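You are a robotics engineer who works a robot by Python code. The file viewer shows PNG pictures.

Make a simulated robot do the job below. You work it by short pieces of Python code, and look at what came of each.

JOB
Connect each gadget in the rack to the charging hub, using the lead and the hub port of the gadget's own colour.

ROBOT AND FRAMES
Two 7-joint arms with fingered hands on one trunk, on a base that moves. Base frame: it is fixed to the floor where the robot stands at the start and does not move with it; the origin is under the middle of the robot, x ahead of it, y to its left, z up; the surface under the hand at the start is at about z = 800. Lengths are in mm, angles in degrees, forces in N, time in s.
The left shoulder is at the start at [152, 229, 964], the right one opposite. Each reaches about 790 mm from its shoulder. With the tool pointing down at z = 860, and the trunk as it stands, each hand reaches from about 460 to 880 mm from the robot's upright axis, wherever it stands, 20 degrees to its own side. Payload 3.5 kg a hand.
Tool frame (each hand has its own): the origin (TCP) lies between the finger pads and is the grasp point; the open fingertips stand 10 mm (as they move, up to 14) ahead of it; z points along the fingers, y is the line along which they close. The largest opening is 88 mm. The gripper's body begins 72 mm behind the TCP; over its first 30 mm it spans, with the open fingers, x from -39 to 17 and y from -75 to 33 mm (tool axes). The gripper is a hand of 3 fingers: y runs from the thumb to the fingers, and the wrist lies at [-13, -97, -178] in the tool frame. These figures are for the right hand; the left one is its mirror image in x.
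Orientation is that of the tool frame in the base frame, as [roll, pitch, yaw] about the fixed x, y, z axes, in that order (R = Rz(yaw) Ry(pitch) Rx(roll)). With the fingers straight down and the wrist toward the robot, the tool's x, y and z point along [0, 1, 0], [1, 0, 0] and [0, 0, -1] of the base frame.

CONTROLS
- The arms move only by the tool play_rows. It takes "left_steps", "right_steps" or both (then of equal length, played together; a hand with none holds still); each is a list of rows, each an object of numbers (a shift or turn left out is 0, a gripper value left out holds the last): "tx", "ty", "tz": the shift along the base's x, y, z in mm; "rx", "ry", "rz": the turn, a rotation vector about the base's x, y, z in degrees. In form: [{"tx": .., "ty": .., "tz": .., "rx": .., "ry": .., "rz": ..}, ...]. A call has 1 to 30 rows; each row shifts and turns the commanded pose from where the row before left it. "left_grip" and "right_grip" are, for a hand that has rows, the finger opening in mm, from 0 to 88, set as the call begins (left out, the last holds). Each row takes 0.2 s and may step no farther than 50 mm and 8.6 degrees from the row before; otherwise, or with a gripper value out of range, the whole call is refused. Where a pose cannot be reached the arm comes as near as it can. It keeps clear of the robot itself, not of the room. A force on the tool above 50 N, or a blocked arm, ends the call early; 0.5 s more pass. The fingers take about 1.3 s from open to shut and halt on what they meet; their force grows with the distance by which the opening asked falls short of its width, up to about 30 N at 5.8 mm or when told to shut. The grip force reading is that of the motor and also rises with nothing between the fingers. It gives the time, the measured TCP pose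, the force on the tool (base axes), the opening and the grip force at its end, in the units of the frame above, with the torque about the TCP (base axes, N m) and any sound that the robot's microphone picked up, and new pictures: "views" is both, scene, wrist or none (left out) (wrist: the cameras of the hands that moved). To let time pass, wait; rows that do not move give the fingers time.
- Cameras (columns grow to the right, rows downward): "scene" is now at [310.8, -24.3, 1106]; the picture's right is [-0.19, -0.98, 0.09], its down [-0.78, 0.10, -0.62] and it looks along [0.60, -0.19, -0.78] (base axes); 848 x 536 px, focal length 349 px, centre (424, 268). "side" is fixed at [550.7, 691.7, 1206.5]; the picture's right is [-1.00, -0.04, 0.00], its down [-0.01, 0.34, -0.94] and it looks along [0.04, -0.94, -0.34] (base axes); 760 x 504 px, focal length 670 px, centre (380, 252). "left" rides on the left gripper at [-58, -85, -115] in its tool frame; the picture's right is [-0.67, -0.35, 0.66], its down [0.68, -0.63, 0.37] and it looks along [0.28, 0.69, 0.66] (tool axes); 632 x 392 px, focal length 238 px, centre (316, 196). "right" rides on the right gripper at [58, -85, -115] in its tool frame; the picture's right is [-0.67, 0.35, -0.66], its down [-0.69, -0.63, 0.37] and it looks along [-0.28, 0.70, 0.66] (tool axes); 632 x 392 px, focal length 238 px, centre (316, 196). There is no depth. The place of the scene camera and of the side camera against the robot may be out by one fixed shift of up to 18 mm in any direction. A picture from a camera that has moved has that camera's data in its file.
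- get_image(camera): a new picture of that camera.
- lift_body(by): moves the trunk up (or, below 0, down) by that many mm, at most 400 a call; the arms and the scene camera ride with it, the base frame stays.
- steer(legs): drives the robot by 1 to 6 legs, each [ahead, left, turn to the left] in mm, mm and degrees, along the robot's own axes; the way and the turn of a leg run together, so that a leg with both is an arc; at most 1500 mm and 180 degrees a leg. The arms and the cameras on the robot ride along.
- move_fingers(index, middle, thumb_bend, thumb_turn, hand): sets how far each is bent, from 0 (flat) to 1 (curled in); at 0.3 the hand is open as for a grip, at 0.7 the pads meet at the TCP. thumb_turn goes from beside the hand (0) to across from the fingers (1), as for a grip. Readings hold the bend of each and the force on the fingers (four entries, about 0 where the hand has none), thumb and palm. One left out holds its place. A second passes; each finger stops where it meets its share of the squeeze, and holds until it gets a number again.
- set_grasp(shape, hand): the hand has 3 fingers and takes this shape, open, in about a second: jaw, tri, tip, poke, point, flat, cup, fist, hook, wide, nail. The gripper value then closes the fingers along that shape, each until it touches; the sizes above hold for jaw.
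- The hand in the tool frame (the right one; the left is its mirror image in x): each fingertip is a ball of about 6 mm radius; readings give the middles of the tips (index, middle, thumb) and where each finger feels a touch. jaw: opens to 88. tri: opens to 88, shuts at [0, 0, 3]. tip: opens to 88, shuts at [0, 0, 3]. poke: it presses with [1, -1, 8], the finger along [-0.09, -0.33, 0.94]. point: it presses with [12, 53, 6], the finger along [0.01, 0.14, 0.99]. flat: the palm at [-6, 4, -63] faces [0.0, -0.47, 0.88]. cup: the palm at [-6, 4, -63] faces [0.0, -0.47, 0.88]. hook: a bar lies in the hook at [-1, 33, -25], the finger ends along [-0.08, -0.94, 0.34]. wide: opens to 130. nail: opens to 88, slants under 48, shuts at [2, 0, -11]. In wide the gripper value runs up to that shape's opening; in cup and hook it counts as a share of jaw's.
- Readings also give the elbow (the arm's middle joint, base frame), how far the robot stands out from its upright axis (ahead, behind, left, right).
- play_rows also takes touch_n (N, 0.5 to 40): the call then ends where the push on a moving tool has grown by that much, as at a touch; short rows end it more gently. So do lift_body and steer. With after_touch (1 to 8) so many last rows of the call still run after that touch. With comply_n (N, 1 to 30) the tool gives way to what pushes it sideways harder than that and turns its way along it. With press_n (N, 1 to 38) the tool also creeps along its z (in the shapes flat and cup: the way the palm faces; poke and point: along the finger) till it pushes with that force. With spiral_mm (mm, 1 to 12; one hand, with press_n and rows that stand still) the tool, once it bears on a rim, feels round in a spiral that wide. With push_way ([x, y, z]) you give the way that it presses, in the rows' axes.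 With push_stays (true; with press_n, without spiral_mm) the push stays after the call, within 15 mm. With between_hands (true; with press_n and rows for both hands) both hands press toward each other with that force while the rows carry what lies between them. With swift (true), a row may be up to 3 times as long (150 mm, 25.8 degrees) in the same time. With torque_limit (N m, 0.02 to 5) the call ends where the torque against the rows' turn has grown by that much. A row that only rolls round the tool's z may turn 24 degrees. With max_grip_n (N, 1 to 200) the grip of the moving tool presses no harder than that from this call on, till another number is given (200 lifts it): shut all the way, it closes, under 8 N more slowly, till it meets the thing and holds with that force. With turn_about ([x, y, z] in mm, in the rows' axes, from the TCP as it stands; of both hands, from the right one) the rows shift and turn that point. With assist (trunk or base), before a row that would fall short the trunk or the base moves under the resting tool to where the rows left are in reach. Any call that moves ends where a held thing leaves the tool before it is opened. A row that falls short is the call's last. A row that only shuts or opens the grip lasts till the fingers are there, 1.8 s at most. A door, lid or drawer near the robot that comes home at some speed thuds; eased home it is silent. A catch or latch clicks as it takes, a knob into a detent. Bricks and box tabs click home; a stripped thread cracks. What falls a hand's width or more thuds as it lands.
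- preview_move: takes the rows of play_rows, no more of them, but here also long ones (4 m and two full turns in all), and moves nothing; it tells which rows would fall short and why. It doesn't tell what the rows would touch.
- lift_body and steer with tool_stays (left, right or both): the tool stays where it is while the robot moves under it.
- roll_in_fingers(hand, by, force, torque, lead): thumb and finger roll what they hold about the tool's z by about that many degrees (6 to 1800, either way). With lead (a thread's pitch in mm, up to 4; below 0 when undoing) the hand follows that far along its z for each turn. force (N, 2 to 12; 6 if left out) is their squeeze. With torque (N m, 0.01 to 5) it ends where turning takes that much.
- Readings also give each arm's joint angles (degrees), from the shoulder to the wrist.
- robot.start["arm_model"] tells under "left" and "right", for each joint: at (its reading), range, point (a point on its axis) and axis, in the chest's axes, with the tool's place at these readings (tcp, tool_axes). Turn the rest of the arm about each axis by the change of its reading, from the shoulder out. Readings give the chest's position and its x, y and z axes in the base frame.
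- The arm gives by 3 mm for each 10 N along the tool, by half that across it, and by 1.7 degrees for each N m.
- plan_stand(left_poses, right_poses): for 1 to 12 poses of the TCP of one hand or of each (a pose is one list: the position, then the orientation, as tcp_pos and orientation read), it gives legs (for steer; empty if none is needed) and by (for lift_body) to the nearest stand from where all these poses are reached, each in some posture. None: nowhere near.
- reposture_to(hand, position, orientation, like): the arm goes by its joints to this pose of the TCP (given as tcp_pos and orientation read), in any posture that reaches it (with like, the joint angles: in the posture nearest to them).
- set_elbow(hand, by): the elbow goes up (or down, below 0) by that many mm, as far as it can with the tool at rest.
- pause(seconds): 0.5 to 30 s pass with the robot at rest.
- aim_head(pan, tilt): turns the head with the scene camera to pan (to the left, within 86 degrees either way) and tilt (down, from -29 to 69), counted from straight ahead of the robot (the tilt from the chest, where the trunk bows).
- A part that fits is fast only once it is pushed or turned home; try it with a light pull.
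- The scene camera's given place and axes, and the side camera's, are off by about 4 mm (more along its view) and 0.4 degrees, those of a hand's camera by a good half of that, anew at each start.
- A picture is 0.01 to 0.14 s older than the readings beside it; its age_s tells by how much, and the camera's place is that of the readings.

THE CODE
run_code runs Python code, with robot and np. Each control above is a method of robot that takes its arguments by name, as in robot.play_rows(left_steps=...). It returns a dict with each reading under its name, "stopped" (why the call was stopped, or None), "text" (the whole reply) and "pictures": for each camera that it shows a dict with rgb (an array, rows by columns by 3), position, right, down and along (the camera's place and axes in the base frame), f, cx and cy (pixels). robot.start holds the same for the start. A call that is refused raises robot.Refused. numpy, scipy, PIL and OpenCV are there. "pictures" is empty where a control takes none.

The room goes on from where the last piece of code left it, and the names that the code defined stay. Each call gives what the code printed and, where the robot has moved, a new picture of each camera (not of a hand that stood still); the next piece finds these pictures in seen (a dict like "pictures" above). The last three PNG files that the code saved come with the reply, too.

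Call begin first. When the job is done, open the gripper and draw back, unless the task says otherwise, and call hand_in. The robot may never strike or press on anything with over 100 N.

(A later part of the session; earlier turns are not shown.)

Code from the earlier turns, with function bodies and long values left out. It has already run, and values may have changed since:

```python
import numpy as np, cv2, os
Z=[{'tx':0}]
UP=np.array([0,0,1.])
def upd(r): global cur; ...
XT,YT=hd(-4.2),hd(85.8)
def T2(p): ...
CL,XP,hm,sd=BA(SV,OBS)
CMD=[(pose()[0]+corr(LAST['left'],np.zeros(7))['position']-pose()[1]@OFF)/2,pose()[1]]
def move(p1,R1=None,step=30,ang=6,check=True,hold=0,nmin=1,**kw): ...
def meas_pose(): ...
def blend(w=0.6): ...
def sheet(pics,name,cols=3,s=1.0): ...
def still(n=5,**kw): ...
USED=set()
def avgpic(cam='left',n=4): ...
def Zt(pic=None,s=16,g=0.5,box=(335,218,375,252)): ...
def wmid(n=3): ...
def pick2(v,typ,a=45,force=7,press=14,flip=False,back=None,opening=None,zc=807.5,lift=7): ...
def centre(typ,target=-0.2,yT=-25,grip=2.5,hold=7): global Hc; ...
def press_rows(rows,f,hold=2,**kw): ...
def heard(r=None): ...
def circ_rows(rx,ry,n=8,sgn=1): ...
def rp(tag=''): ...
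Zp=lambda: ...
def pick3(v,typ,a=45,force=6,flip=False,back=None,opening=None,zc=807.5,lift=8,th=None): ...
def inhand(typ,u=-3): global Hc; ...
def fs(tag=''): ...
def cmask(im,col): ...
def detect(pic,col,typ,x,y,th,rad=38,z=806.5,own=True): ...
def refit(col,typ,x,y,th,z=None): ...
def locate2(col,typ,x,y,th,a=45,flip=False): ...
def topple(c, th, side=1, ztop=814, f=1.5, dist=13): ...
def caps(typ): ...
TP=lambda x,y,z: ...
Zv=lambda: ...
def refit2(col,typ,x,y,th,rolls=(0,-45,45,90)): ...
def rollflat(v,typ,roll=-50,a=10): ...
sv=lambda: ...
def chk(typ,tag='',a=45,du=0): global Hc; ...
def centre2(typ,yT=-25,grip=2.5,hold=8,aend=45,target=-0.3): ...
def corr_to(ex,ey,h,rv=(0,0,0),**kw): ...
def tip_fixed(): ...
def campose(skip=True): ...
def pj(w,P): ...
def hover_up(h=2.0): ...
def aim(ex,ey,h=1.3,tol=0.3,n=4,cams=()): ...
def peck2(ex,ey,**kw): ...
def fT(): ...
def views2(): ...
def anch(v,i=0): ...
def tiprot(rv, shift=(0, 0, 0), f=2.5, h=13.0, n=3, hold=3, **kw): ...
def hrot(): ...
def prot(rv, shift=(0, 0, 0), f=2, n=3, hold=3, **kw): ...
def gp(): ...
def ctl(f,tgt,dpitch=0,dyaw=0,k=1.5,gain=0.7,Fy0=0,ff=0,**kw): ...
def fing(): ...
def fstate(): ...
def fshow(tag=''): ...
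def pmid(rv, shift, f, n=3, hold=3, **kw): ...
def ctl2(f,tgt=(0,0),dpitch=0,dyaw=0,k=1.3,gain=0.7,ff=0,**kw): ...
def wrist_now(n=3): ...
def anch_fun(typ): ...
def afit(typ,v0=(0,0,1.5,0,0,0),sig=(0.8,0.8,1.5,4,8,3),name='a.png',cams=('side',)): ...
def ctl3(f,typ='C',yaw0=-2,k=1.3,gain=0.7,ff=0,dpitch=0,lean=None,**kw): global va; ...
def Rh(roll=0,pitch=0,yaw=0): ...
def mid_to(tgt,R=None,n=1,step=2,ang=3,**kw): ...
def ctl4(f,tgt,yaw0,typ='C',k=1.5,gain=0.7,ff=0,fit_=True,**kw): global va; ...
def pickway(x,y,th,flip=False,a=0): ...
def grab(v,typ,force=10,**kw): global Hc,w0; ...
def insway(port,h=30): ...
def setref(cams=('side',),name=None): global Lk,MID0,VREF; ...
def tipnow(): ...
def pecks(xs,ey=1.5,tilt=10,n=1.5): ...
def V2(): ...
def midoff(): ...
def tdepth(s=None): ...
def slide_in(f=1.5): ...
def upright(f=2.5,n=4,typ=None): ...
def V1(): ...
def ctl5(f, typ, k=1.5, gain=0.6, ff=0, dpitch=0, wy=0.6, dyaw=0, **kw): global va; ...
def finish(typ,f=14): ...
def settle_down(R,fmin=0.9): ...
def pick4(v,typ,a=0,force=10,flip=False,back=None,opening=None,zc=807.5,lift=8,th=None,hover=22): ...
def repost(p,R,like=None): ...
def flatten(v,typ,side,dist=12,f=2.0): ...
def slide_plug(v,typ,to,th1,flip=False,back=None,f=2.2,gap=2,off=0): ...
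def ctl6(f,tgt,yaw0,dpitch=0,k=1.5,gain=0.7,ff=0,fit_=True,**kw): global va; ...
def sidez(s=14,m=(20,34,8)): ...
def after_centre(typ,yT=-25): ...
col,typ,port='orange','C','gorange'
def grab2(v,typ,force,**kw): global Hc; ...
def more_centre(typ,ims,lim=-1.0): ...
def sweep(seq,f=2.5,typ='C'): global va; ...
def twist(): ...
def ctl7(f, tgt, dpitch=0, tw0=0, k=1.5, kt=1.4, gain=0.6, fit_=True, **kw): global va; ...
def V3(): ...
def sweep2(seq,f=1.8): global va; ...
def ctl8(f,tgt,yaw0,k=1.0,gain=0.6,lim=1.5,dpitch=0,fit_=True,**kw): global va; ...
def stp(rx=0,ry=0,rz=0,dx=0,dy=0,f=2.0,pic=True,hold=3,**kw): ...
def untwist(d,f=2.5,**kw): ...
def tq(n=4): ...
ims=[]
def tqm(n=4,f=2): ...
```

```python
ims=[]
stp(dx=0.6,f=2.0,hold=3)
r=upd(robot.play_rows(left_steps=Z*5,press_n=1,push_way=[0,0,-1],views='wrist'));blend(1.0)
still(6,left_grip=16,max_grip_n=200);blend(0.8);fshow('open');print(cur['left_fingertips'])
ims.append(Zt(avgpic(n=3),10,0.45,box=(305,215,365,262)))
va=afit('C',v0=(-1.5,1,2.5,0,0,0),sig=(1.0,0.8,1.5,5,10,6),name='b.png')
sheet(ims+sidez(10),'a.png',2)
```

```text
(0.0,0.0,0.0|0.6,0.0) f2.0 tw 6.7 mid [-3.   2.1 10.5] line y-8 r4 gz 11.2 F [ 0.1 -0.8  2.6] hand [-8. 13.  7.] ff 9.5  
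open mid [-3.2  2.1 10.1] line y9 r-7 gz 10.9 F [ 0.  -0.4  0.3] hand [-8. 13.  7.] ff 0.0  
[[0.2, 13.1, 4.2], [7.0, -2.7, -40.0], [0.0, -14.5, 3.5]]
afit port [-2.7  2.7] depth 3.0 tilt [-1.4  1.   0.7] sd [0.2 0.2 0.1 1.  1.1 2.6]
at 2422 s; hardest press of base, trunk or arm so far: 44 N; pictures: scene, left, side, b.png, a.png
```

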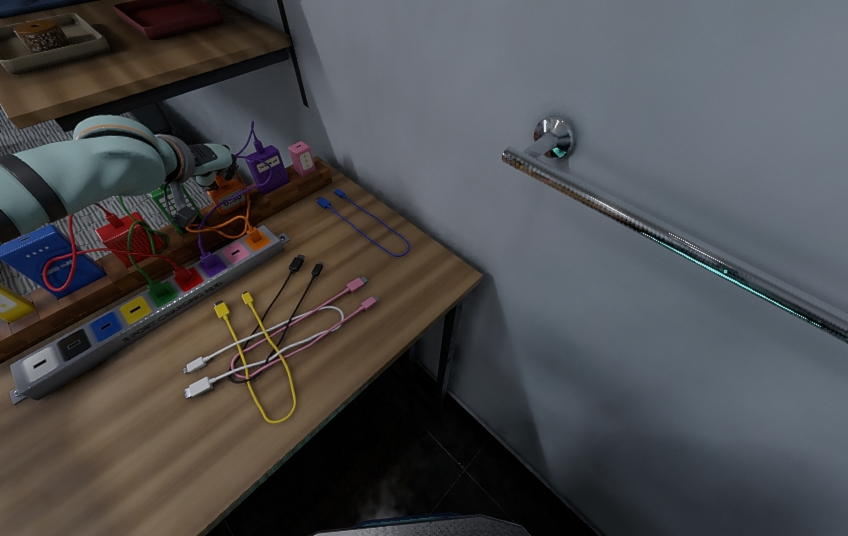

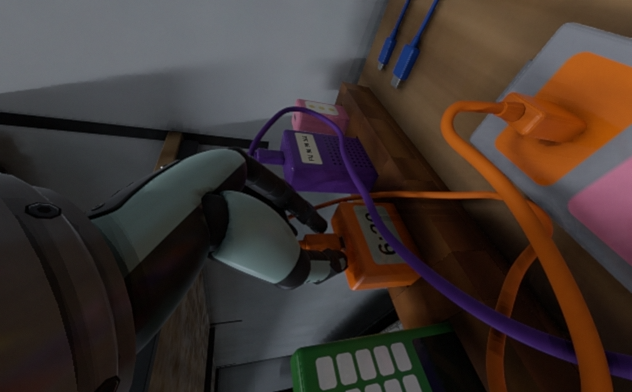

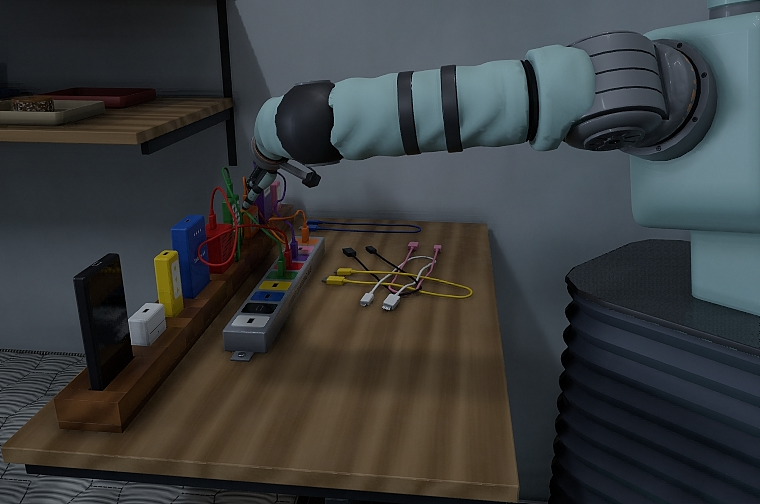

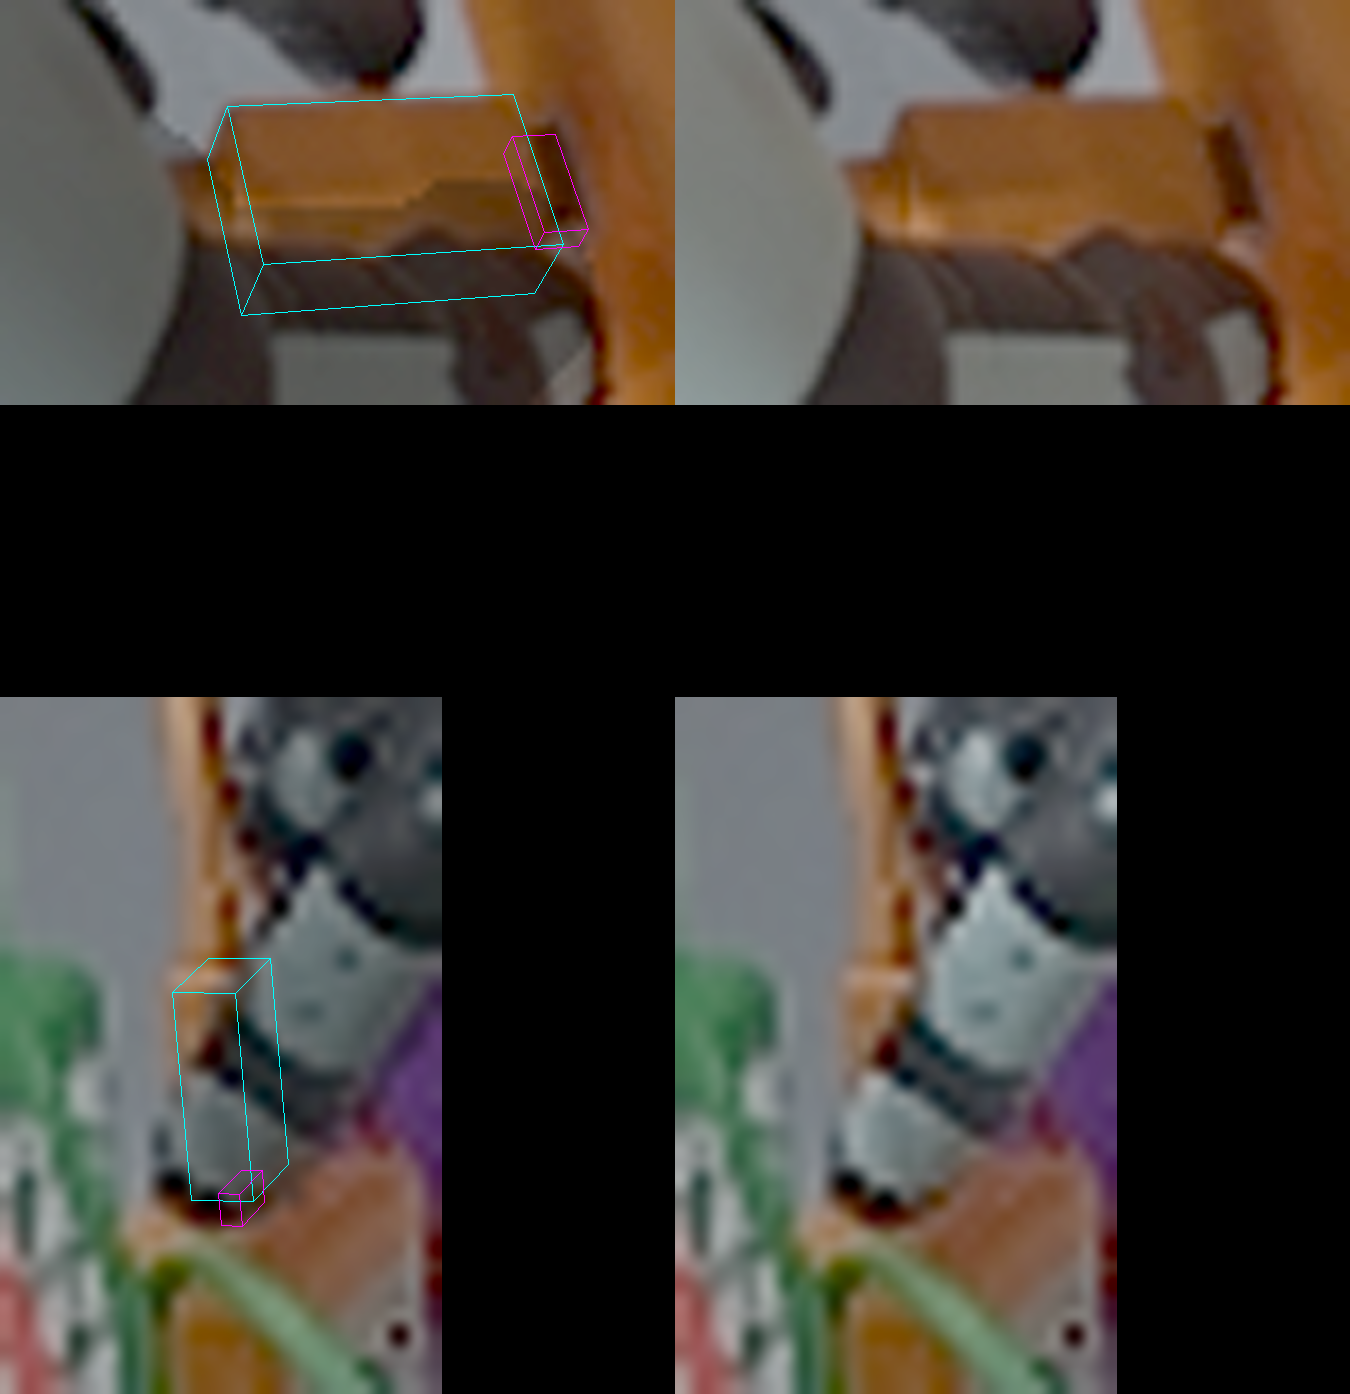

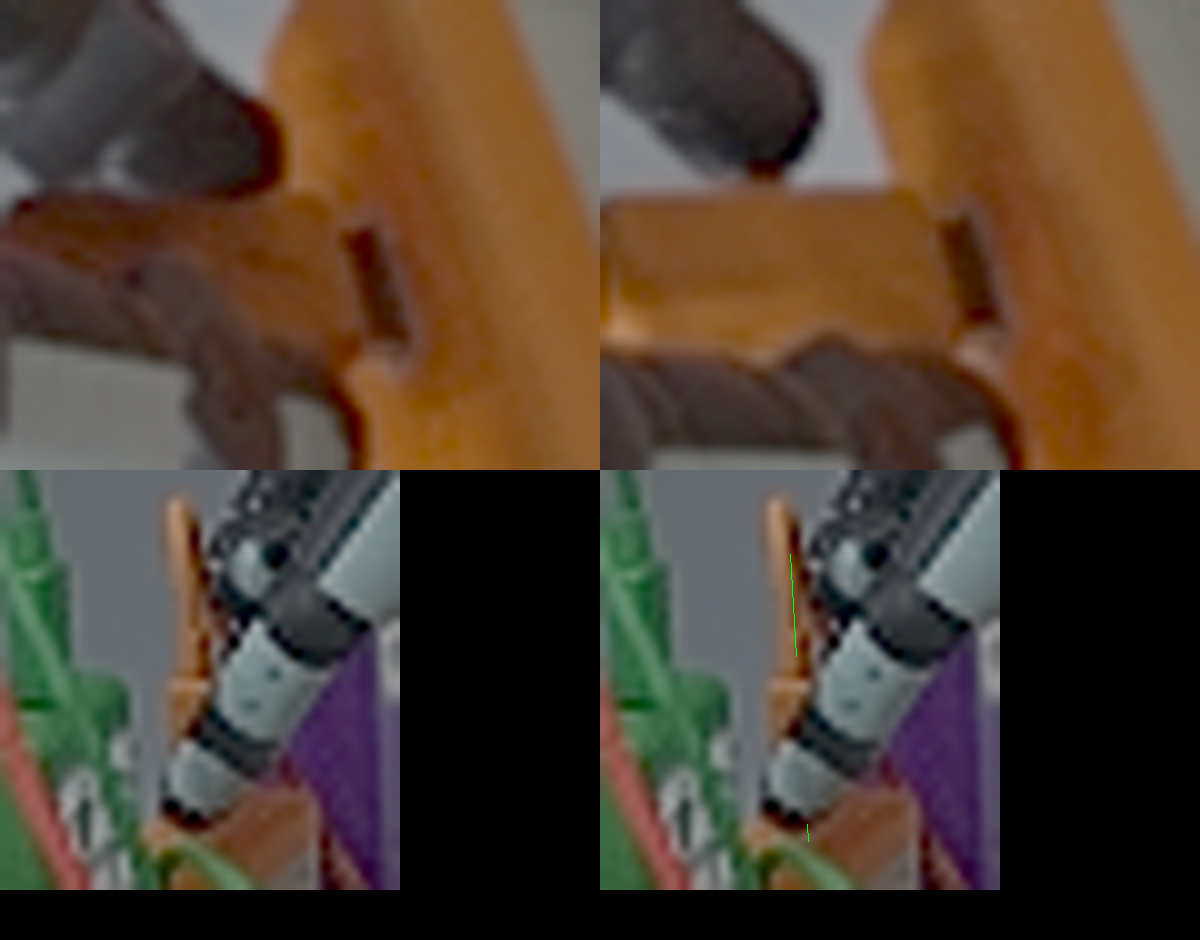

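```python
ims=[]
mid_to((-2.5,1.8,18.0),Rh(1,26,0))
mid_to((-2.4,1.7,18.0))
va=afit('C',v0=(-2,1.5,3,0,0,0),sig=(1.0,0.8,1.0,3,4,3),name='b.png')
sheet([Zt(avgpic(n=3),10,0.45,box=(300,210,370,270))]+sidez(10),'a.png',3)
```

```text
mid_to mid [-3.   1.4 20.7] line y1 r2 gz 21.5 F [ 0.1  0.4 -0.1] hand [ 1. 26.  0.] ff 0.0  
mid_to mid [-2.   1.  17.4] line y1 r2 gz 18.1 F [-0.3  0.1  0.2] hand [ 1. 26.  0.] ff 0.1  
afit port [-1.9  1.9] depth 2.1 tilt [-1.3  3.4  0.3] sd [0.2 0.2 0.3 0.8 1.  1.4]
at 2427 s; hardest press of base, trunk or arm so far: 44 N; pictures: scene, left, side, b.png, a.png
```

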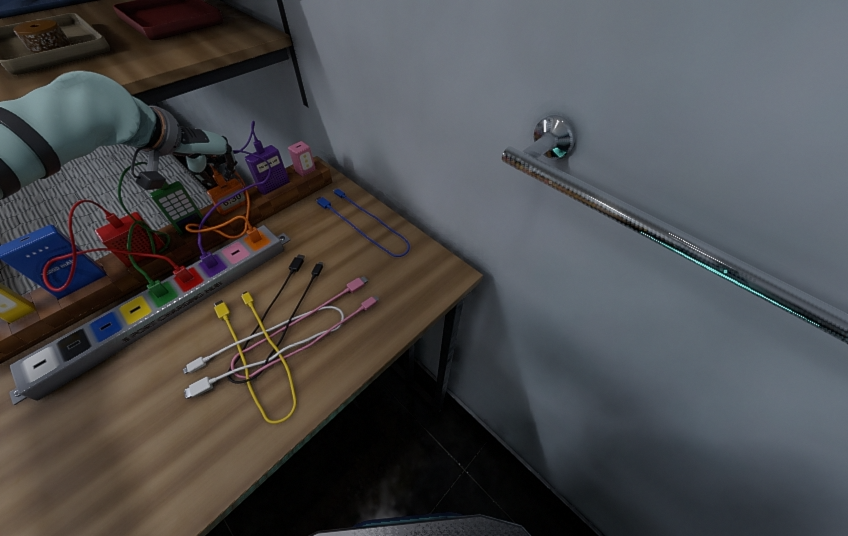

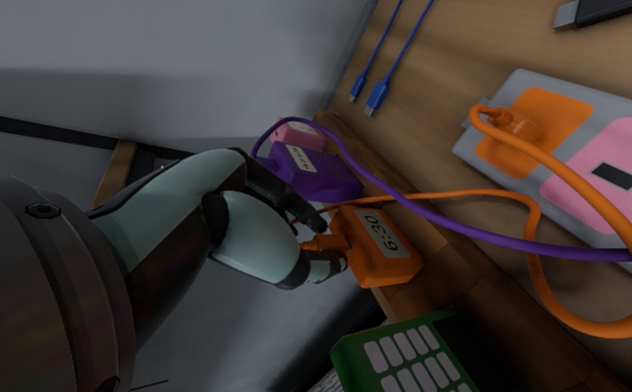

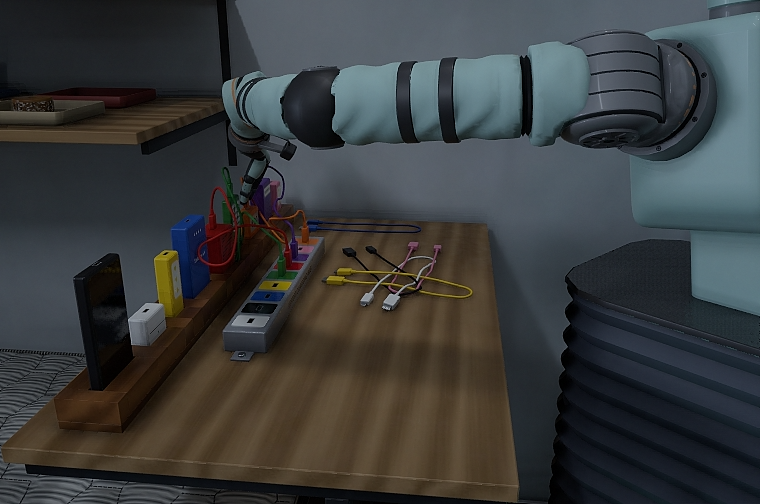

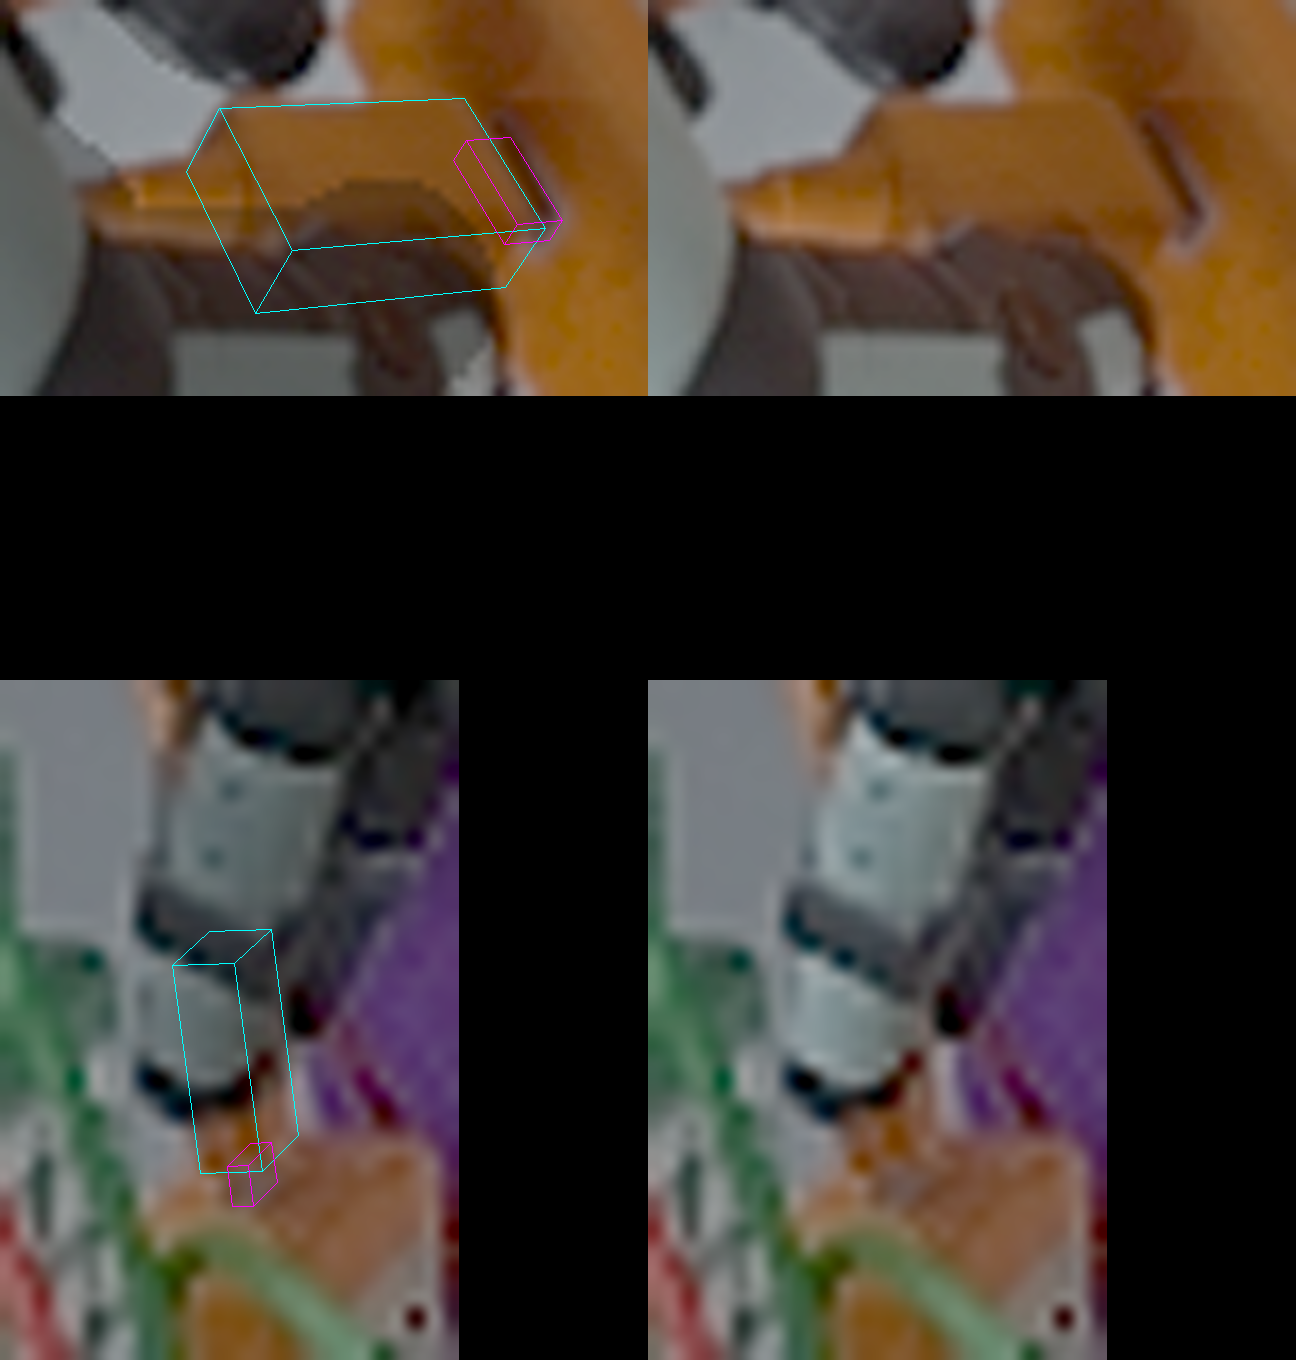

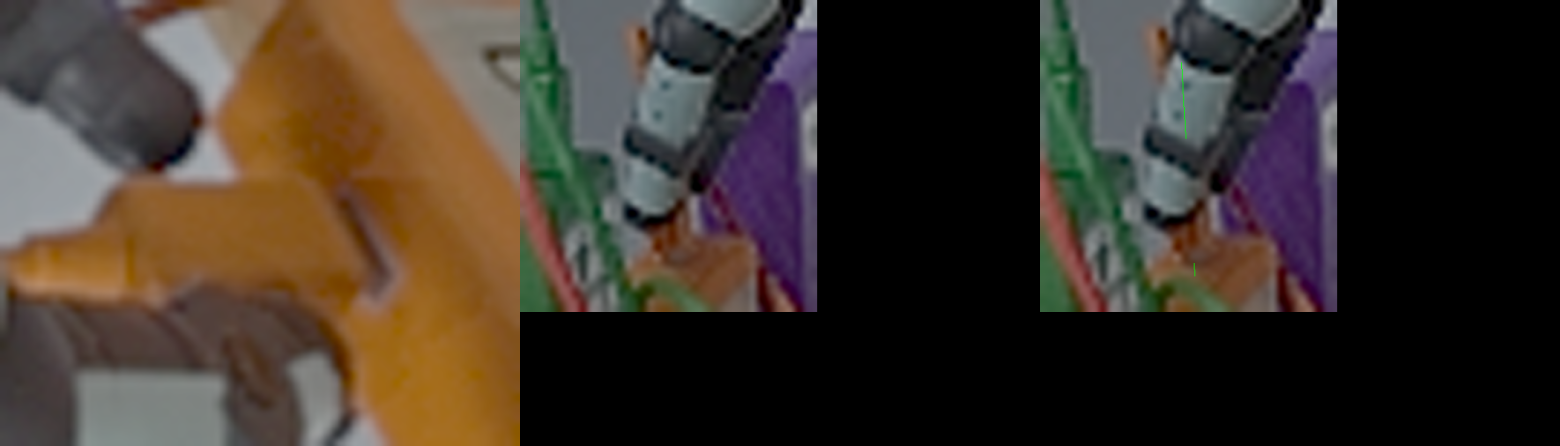

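```python
ims=[]
move(CMD[0]+XT*0.7+YT*0.6,CMD[1],step=1,hold=2,views='wrist')
still(8,left_grip=0,max_grip_n=9);s=fshow('closed tw %.1f'%twist());print(cur['left_fingertips'],cur['left_touch'],cur['left_finger forces'])
stp(f=3,hold=4);print(tqm(4,3))
va=afit('C',v0=(-2,1.5,3,0,0,0),sig=(1.0,0.8,1.0,3,4,3),name=None)
sheet(ims+sidez(10),'a.png',3)
```

```text
closed tw 1.9 mid [-1.7  2.6 17.6] line y-4 r4 gz 17.7 F [ 0.1 -0.6  0.5] hand [ 1. 26.  0.] ff 10.9  
[[-1.4, 9.2, 3.3], [6.7, -2.5, -49.2], [0.5, -11.6, 2.7]] [[-2.4, 6.4, 4.2], None, [0.1, -6.8, 3.2]] [10.9, 0.0, 0.0, 0.0, 9.8, 0.0]
(0.0,0.0,0.0|0.0,0.0) f3.0 tw 1.9 mid [-2.3  2.3 16.9] line y-4 r4 gz 17.1 F [-0.3 -1.7  2.5] hand [ 1. 26.  0.] ff 11.1  
[-35.93 -22.69   5.  ]
afit port [-1.5  1.5] depth 2.2 tilt [-0.4  2.3 -3. ] sd [0.1 0.2 0.2 0.8 0.9 1.5]
at 2436 s; hardest press of base, trunk or arm so far: 44 N; pictures: scene, left, side, a.png
```

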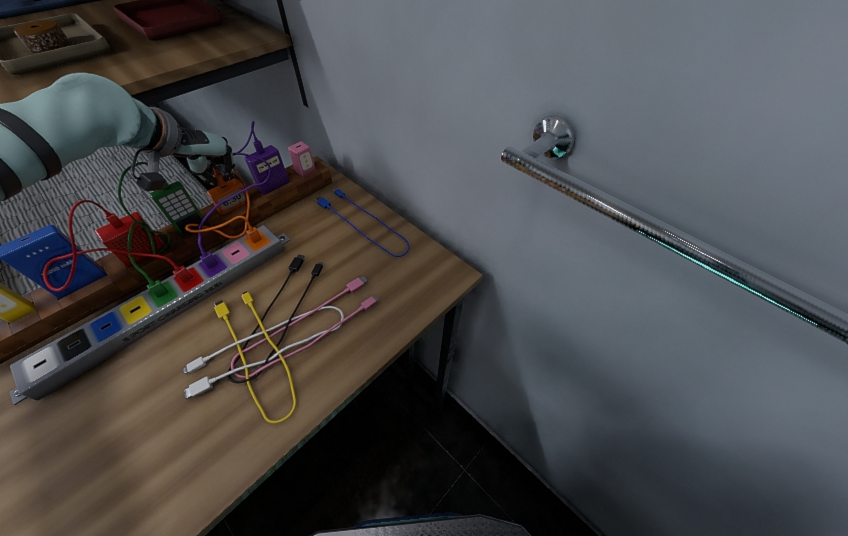

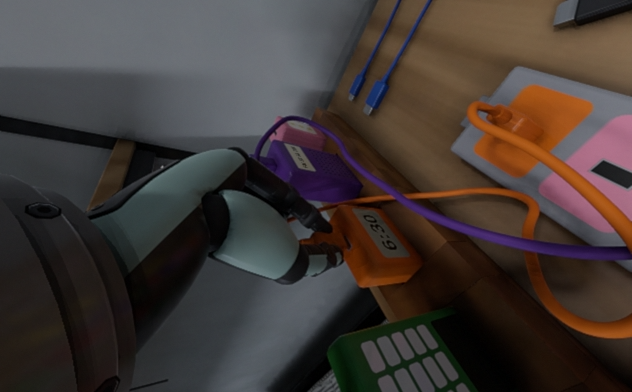

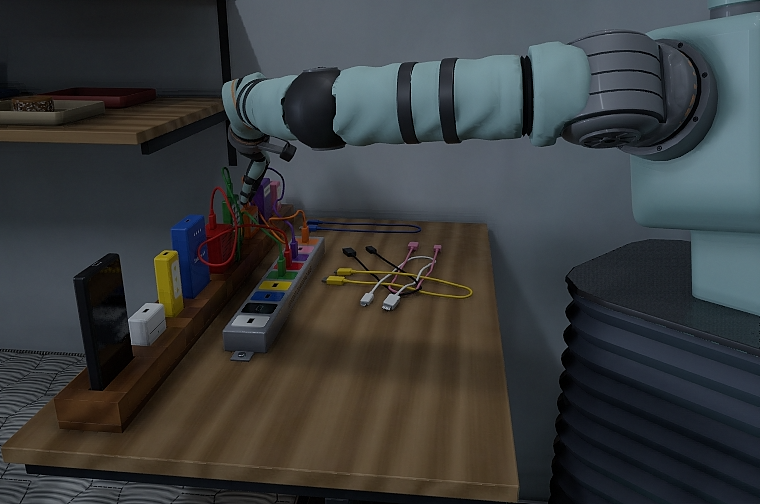

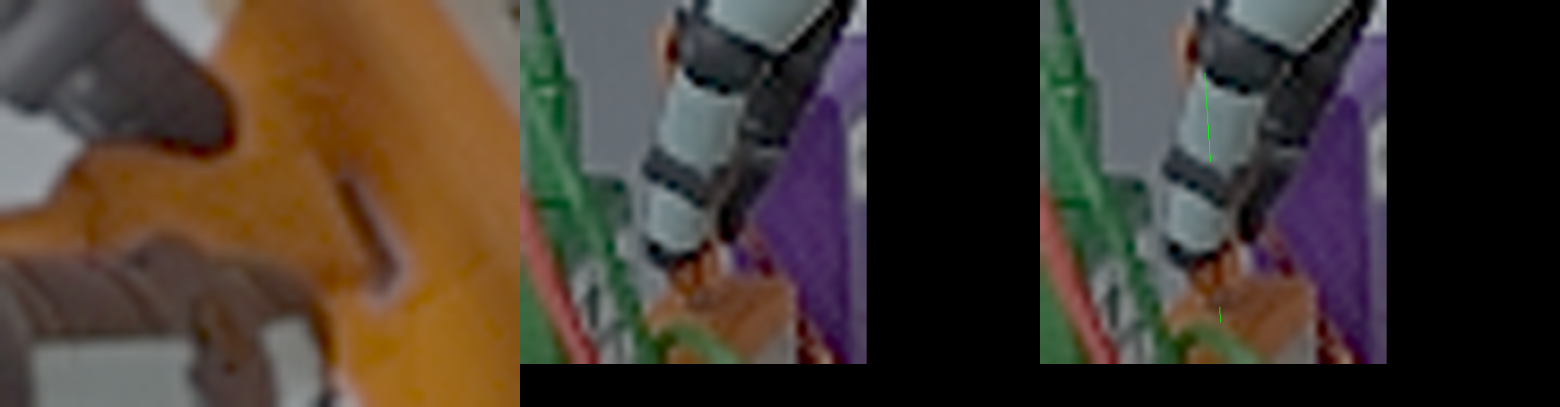

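```python
def load(n=3,f=2):
    T=[np.array(cur['left_wrist_torque'])];F=[np.array(cur.get('left_mean force') or cur['left_ft_force'])]
    for i in range(n-1):
        if heard(): break
        press_rows([],f,hold=2);T.append(np.array(cur['left_wrist_torque']));F.append(np.array(cur.get('left_mean force') or cur['left_ft_force']))
    F=np.mean(F,0);r=XP[port]+XT*PO[0]+YT*PO[1]-UP*1.5-meas_pose()[0]
    return T2(F),T2(np.mean(T,0)*1000-np.cross(r,F))
def yield_ramp(fs,kF=0.5,kM=0.06,n=3,zmin=8,**kw):
    global FM
    for f in fs:
        F,M=FM
        s=stp(rx=float(np.clip(0.7*F[1]+kM*0.5*M[0],-2,2)),rz=float(np.clip(kM*M[2],-3,3)),dx=float(np.clip(0.3*F[0]*(1 if abs(F[0])>0.15*F[2] else 0),-.5,.5)),dy=float(np.clip(kF*F[1],-.8,.8)),f=f,hold=3,**kw);kw={}
        if heard(): return True
        FM=load(n,f);print('      F',FM[0].round(1),'M',FM[1].round(0),heard() or '')
        if heard(): return True
        if s['mid'][2]<zmin or twist()>7.5: break
    return False
PO=np.array([-1.8,1.3]);ims=[];FM=load(3,3);print(FM)
ok=yield_ramp([3,5,7,9,11,12.5]);print(ok)
sheet(ims,'a.png',3)
```

```text
(array([-0.57, -1.26,  3.07]), array([  6.98, -40.81,   4.07]))
(-0.7,0.0,0.2|-0.2,-0.6) f3.0 tw 2.0 mid [-2.4  1.8 16.7] line y-4 r5 gz 16.6 F [-0.7 -0.8  2.9] hand [ 0. 26.  0.] ff 11.0  
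      F [-0.4 -0.8  3. ] M [20. 13. 27.] 
(0.0,0.0,1.6|-0.0,-0.4) f5.0 tw 2.2 mid [-3.5  1.6 16.9] line y-3 r6 gz 16.7 F [-0.1 -0.3  4.5] hand [-0. 26.  2.] ff 10.8  
      F [-0.1 -0.3  4.6] M [10. -5. 14.] 
(0.1,0.0,0.8|-0.0,-0.1) f7.0 tw 3.2 mid [-3.8  0.3 16. ] line y-5 r9 gz 15.4 F [ 0.2 -0.7  6. ] hand [-0. 26.  3.] ff 11.1  
      F [ 0.1 -0.5  6.6] M [-3.  7. 18.] 
(-0.4,0.0,1.1|0.0,-0.2) f9.0 tw 3.2 mid [-3.  -0.7 14.5] line y-4 r8 gz 13.8 F [-0.2 -0.8  8.6] hand [-1. 26.  4.] ff 11.2  
      F [-0.2 -0.9  8.8] M [-30.  -1.  35.] 
(-1.5,0.0,2.1|-0.0,-0.4) f11.0 tw 4.3 mid [-2.4 -0.4 14.6] line y-4 r8 gz 13.8 F [-0.4 -0.2 10.1] hand [-3. 26.  5.] ff 11.1  
      F [-0.5 -0.5 10.3] M [  0. -22.  43.] 
(-0.3,0.0,2.6|-0.0,-0.2) f12.5 tw 5.1 mid [-2.   0.2 13.4] line y-5 r6 gz 12.8 F [-1.  -0.4 11.4] hand [-4. 26.  8.] ff 11.2  
      F [-1.1 -0.5 12. ] M [-9.  2. -4.] 
False
at 2452 s; hardest press of base, trunk or arm so far: 44 N; pictures: scene, left, side, a.png
```

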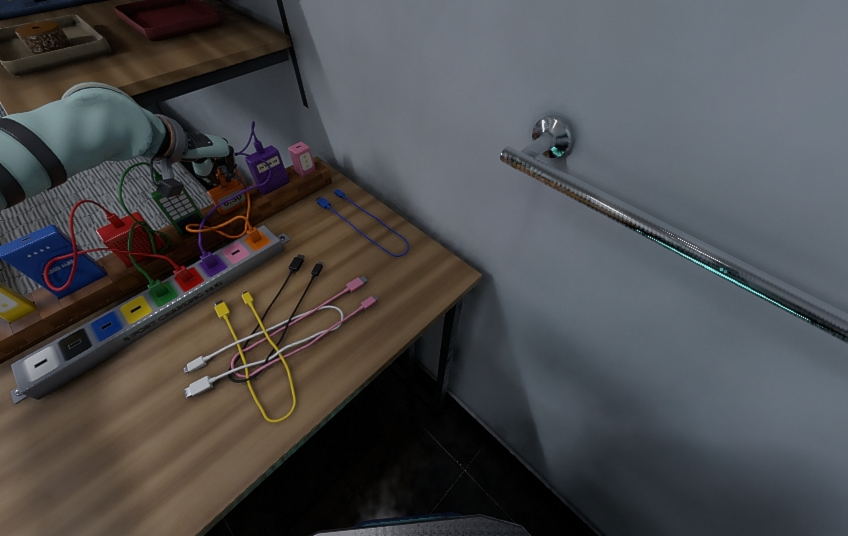

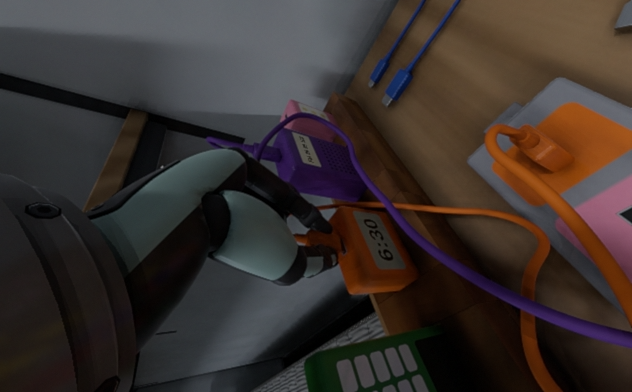

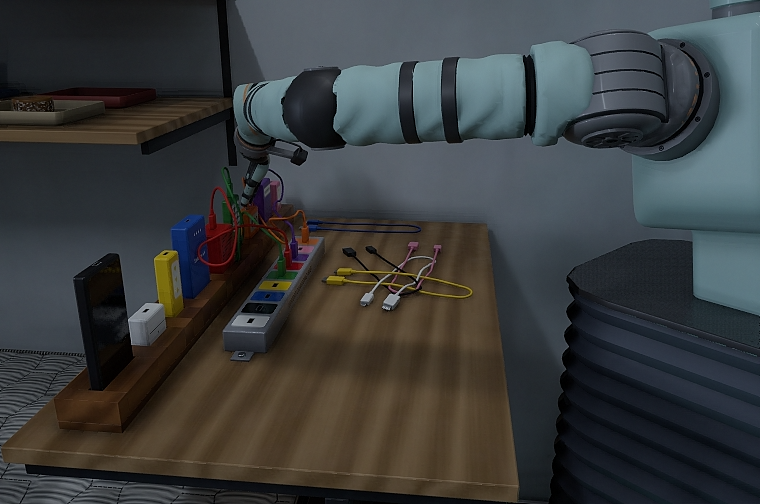

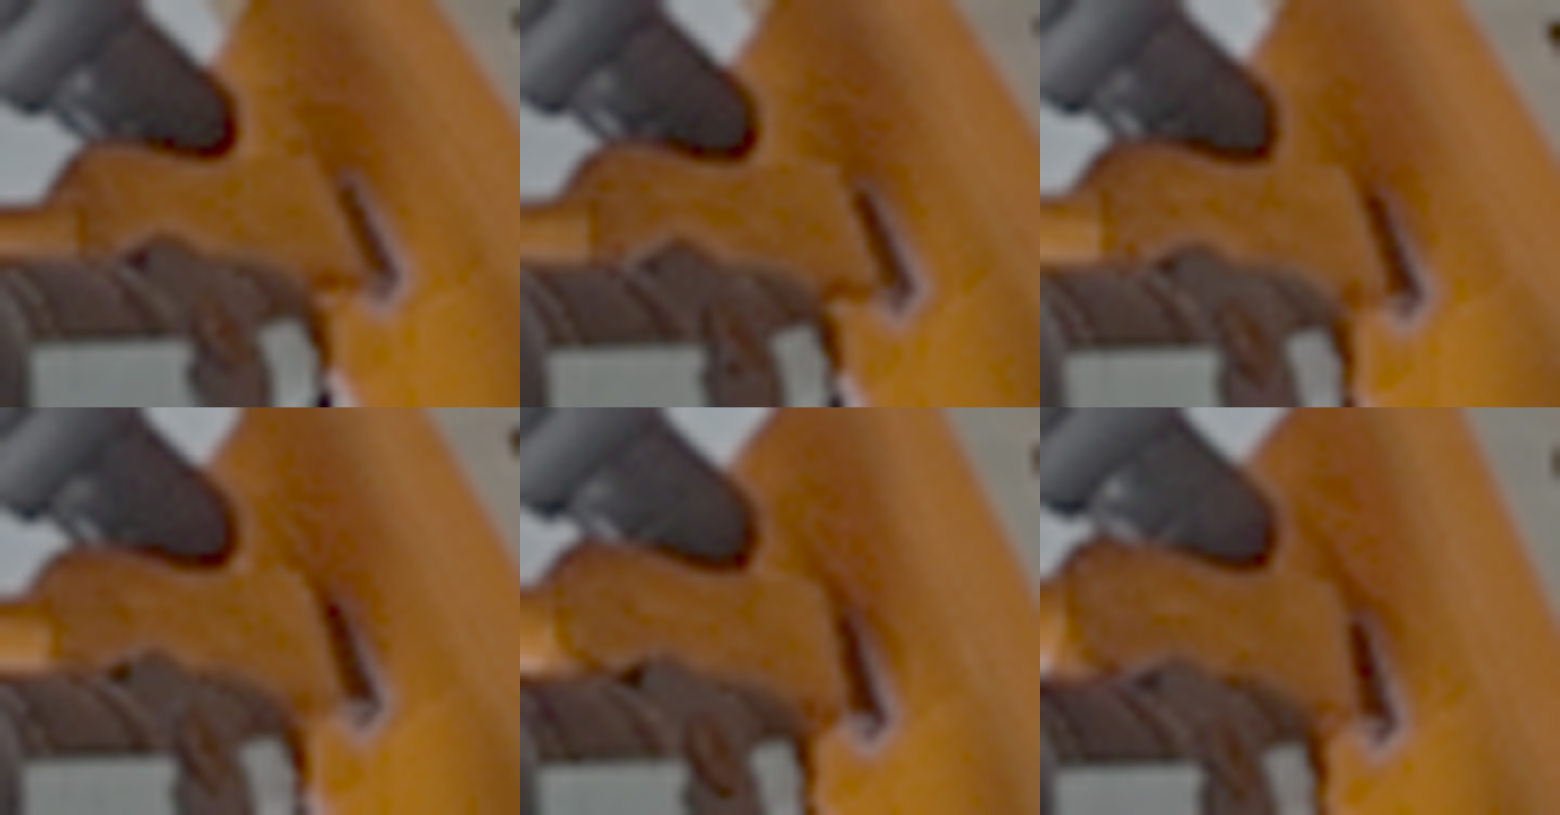

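```python
ims=[]
va=afit('C',v0=(-2,1.5,3,3,0,0),sig=(0.6,0.6,1.0,6,5,3),name='b.png')
s=stp(rx=-3,dy=0.8,f=12,hold=3)
if not heard():
    FM=load(3,12);print(FM,heard())
if not heard():
    s=stp(rx=-2,dy=0.4,f=13.5,hold=4,max_grip_n=11)
if not heard():
    FM=load(3,13.5);print(FM,heard())
va=afit('C',v0=(-2,1.5,3,3,0,0),sig=(0.6,0.6,1.0,6,5,3),name=None)
sheet(ims,'a.png',3)
```

```text
afit port [-1.7  1.9] depth 2.7 tilt [ 6.9  0.9 -0.9] sd [0.2 0.3 0.2 1.  1.3 2.2]
(-3.0,0.0,0.0|0.0,0.8) f12.0 tw 6.3 mid [-2.6 -0.  12.4] line y-7 r8 gz 11.7 F [-1.3 -0.4 11.2] hand [-7. 26.  7.] ff 11.2  
(array([-1.21, -0.35, 10.97]), array([-26.09,  -3.99, -20.4 ])) ['heard: snap']
afit port [-1.9  1.8] depth 3.0 tilt [ 1.2 -3.  -0.3] sd [0.3 0.4 0.4 1.  1.3 2.3]
at 2454 s; hardest press of base, trunk or arm so far: 44 N; pictures: scene, side, b.png, a.png
```

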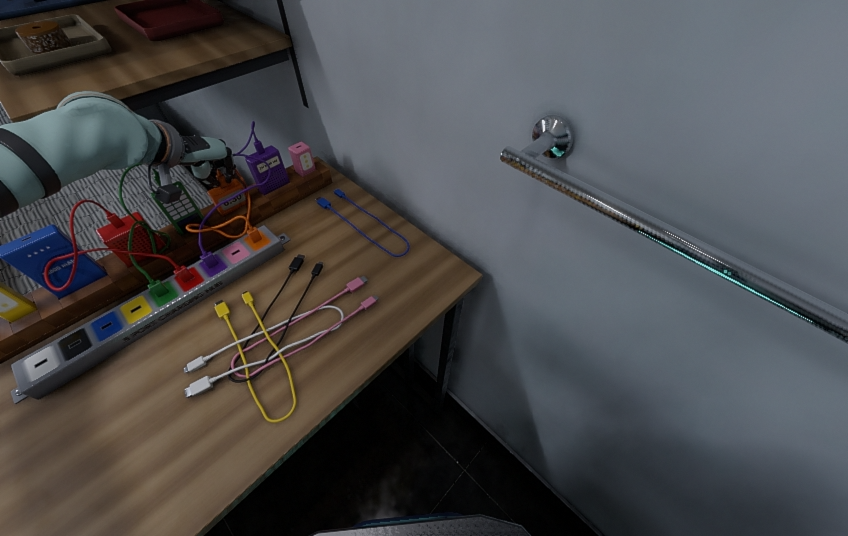

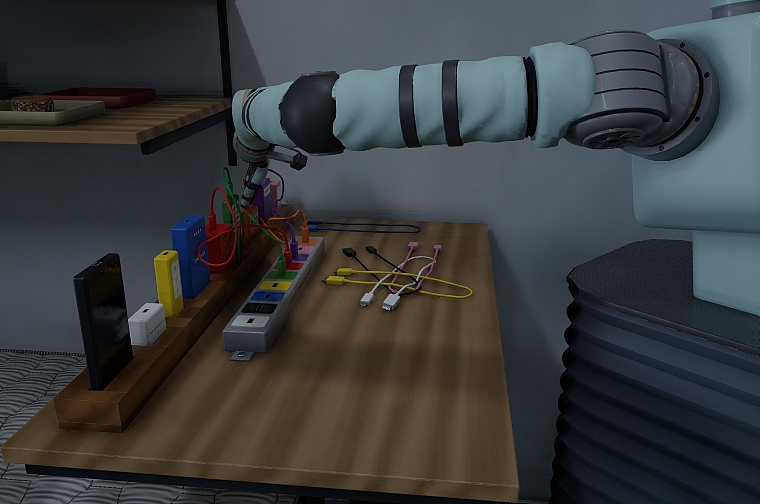

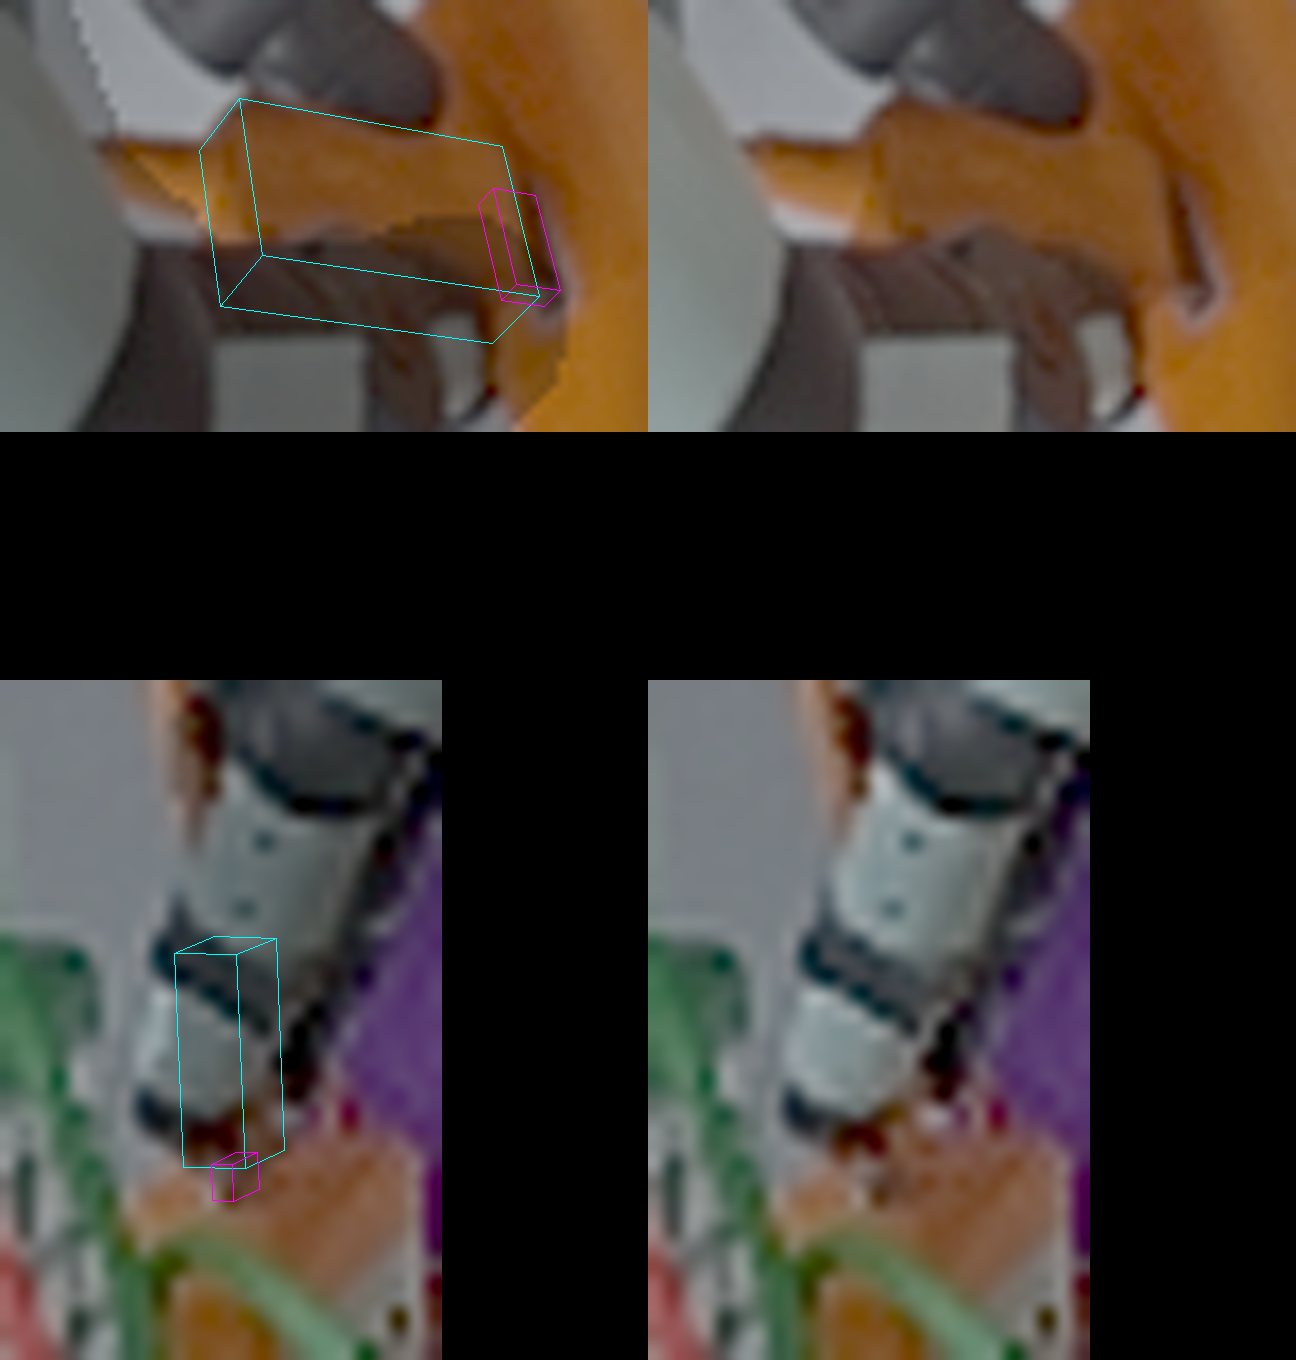

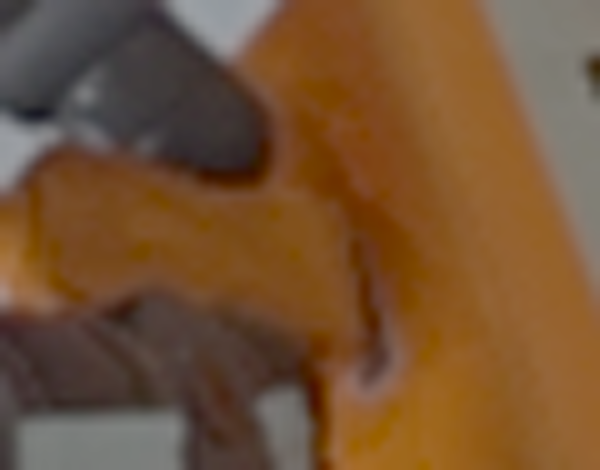

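```python
o=finish('C',12.5)
sheet(o,'a.png',2);print(USED)
```

```text
home mid [-2.5  0.9 11.1] line y-6 r8 gz 10.3 F [-1.3  0.5 11.9] hand [-7. 26.  7.] ff 10.8  
t 2462.5 stop None dev [0.74 0.35 0.07] [ 0.01 -0.    0.01] F [0.8, 0.5, 0.8] [0.14, 0.09, -0.37] w 23.6 gf 0.2 ff [0.0, 0.0, 0.0, 0.0, 0.1, 0.0] q [ 83.  63. -67.  74.  95. -54.   0.] 
{'hpurple', 'hred', 'gpurple', 'ggreen', 'horange', 'gorange', 'hgreen', 'gred'}
at 2464 s; hardest press of base, trunk or arm so far: 44 N; pictures: scene, left, side, a.png
```

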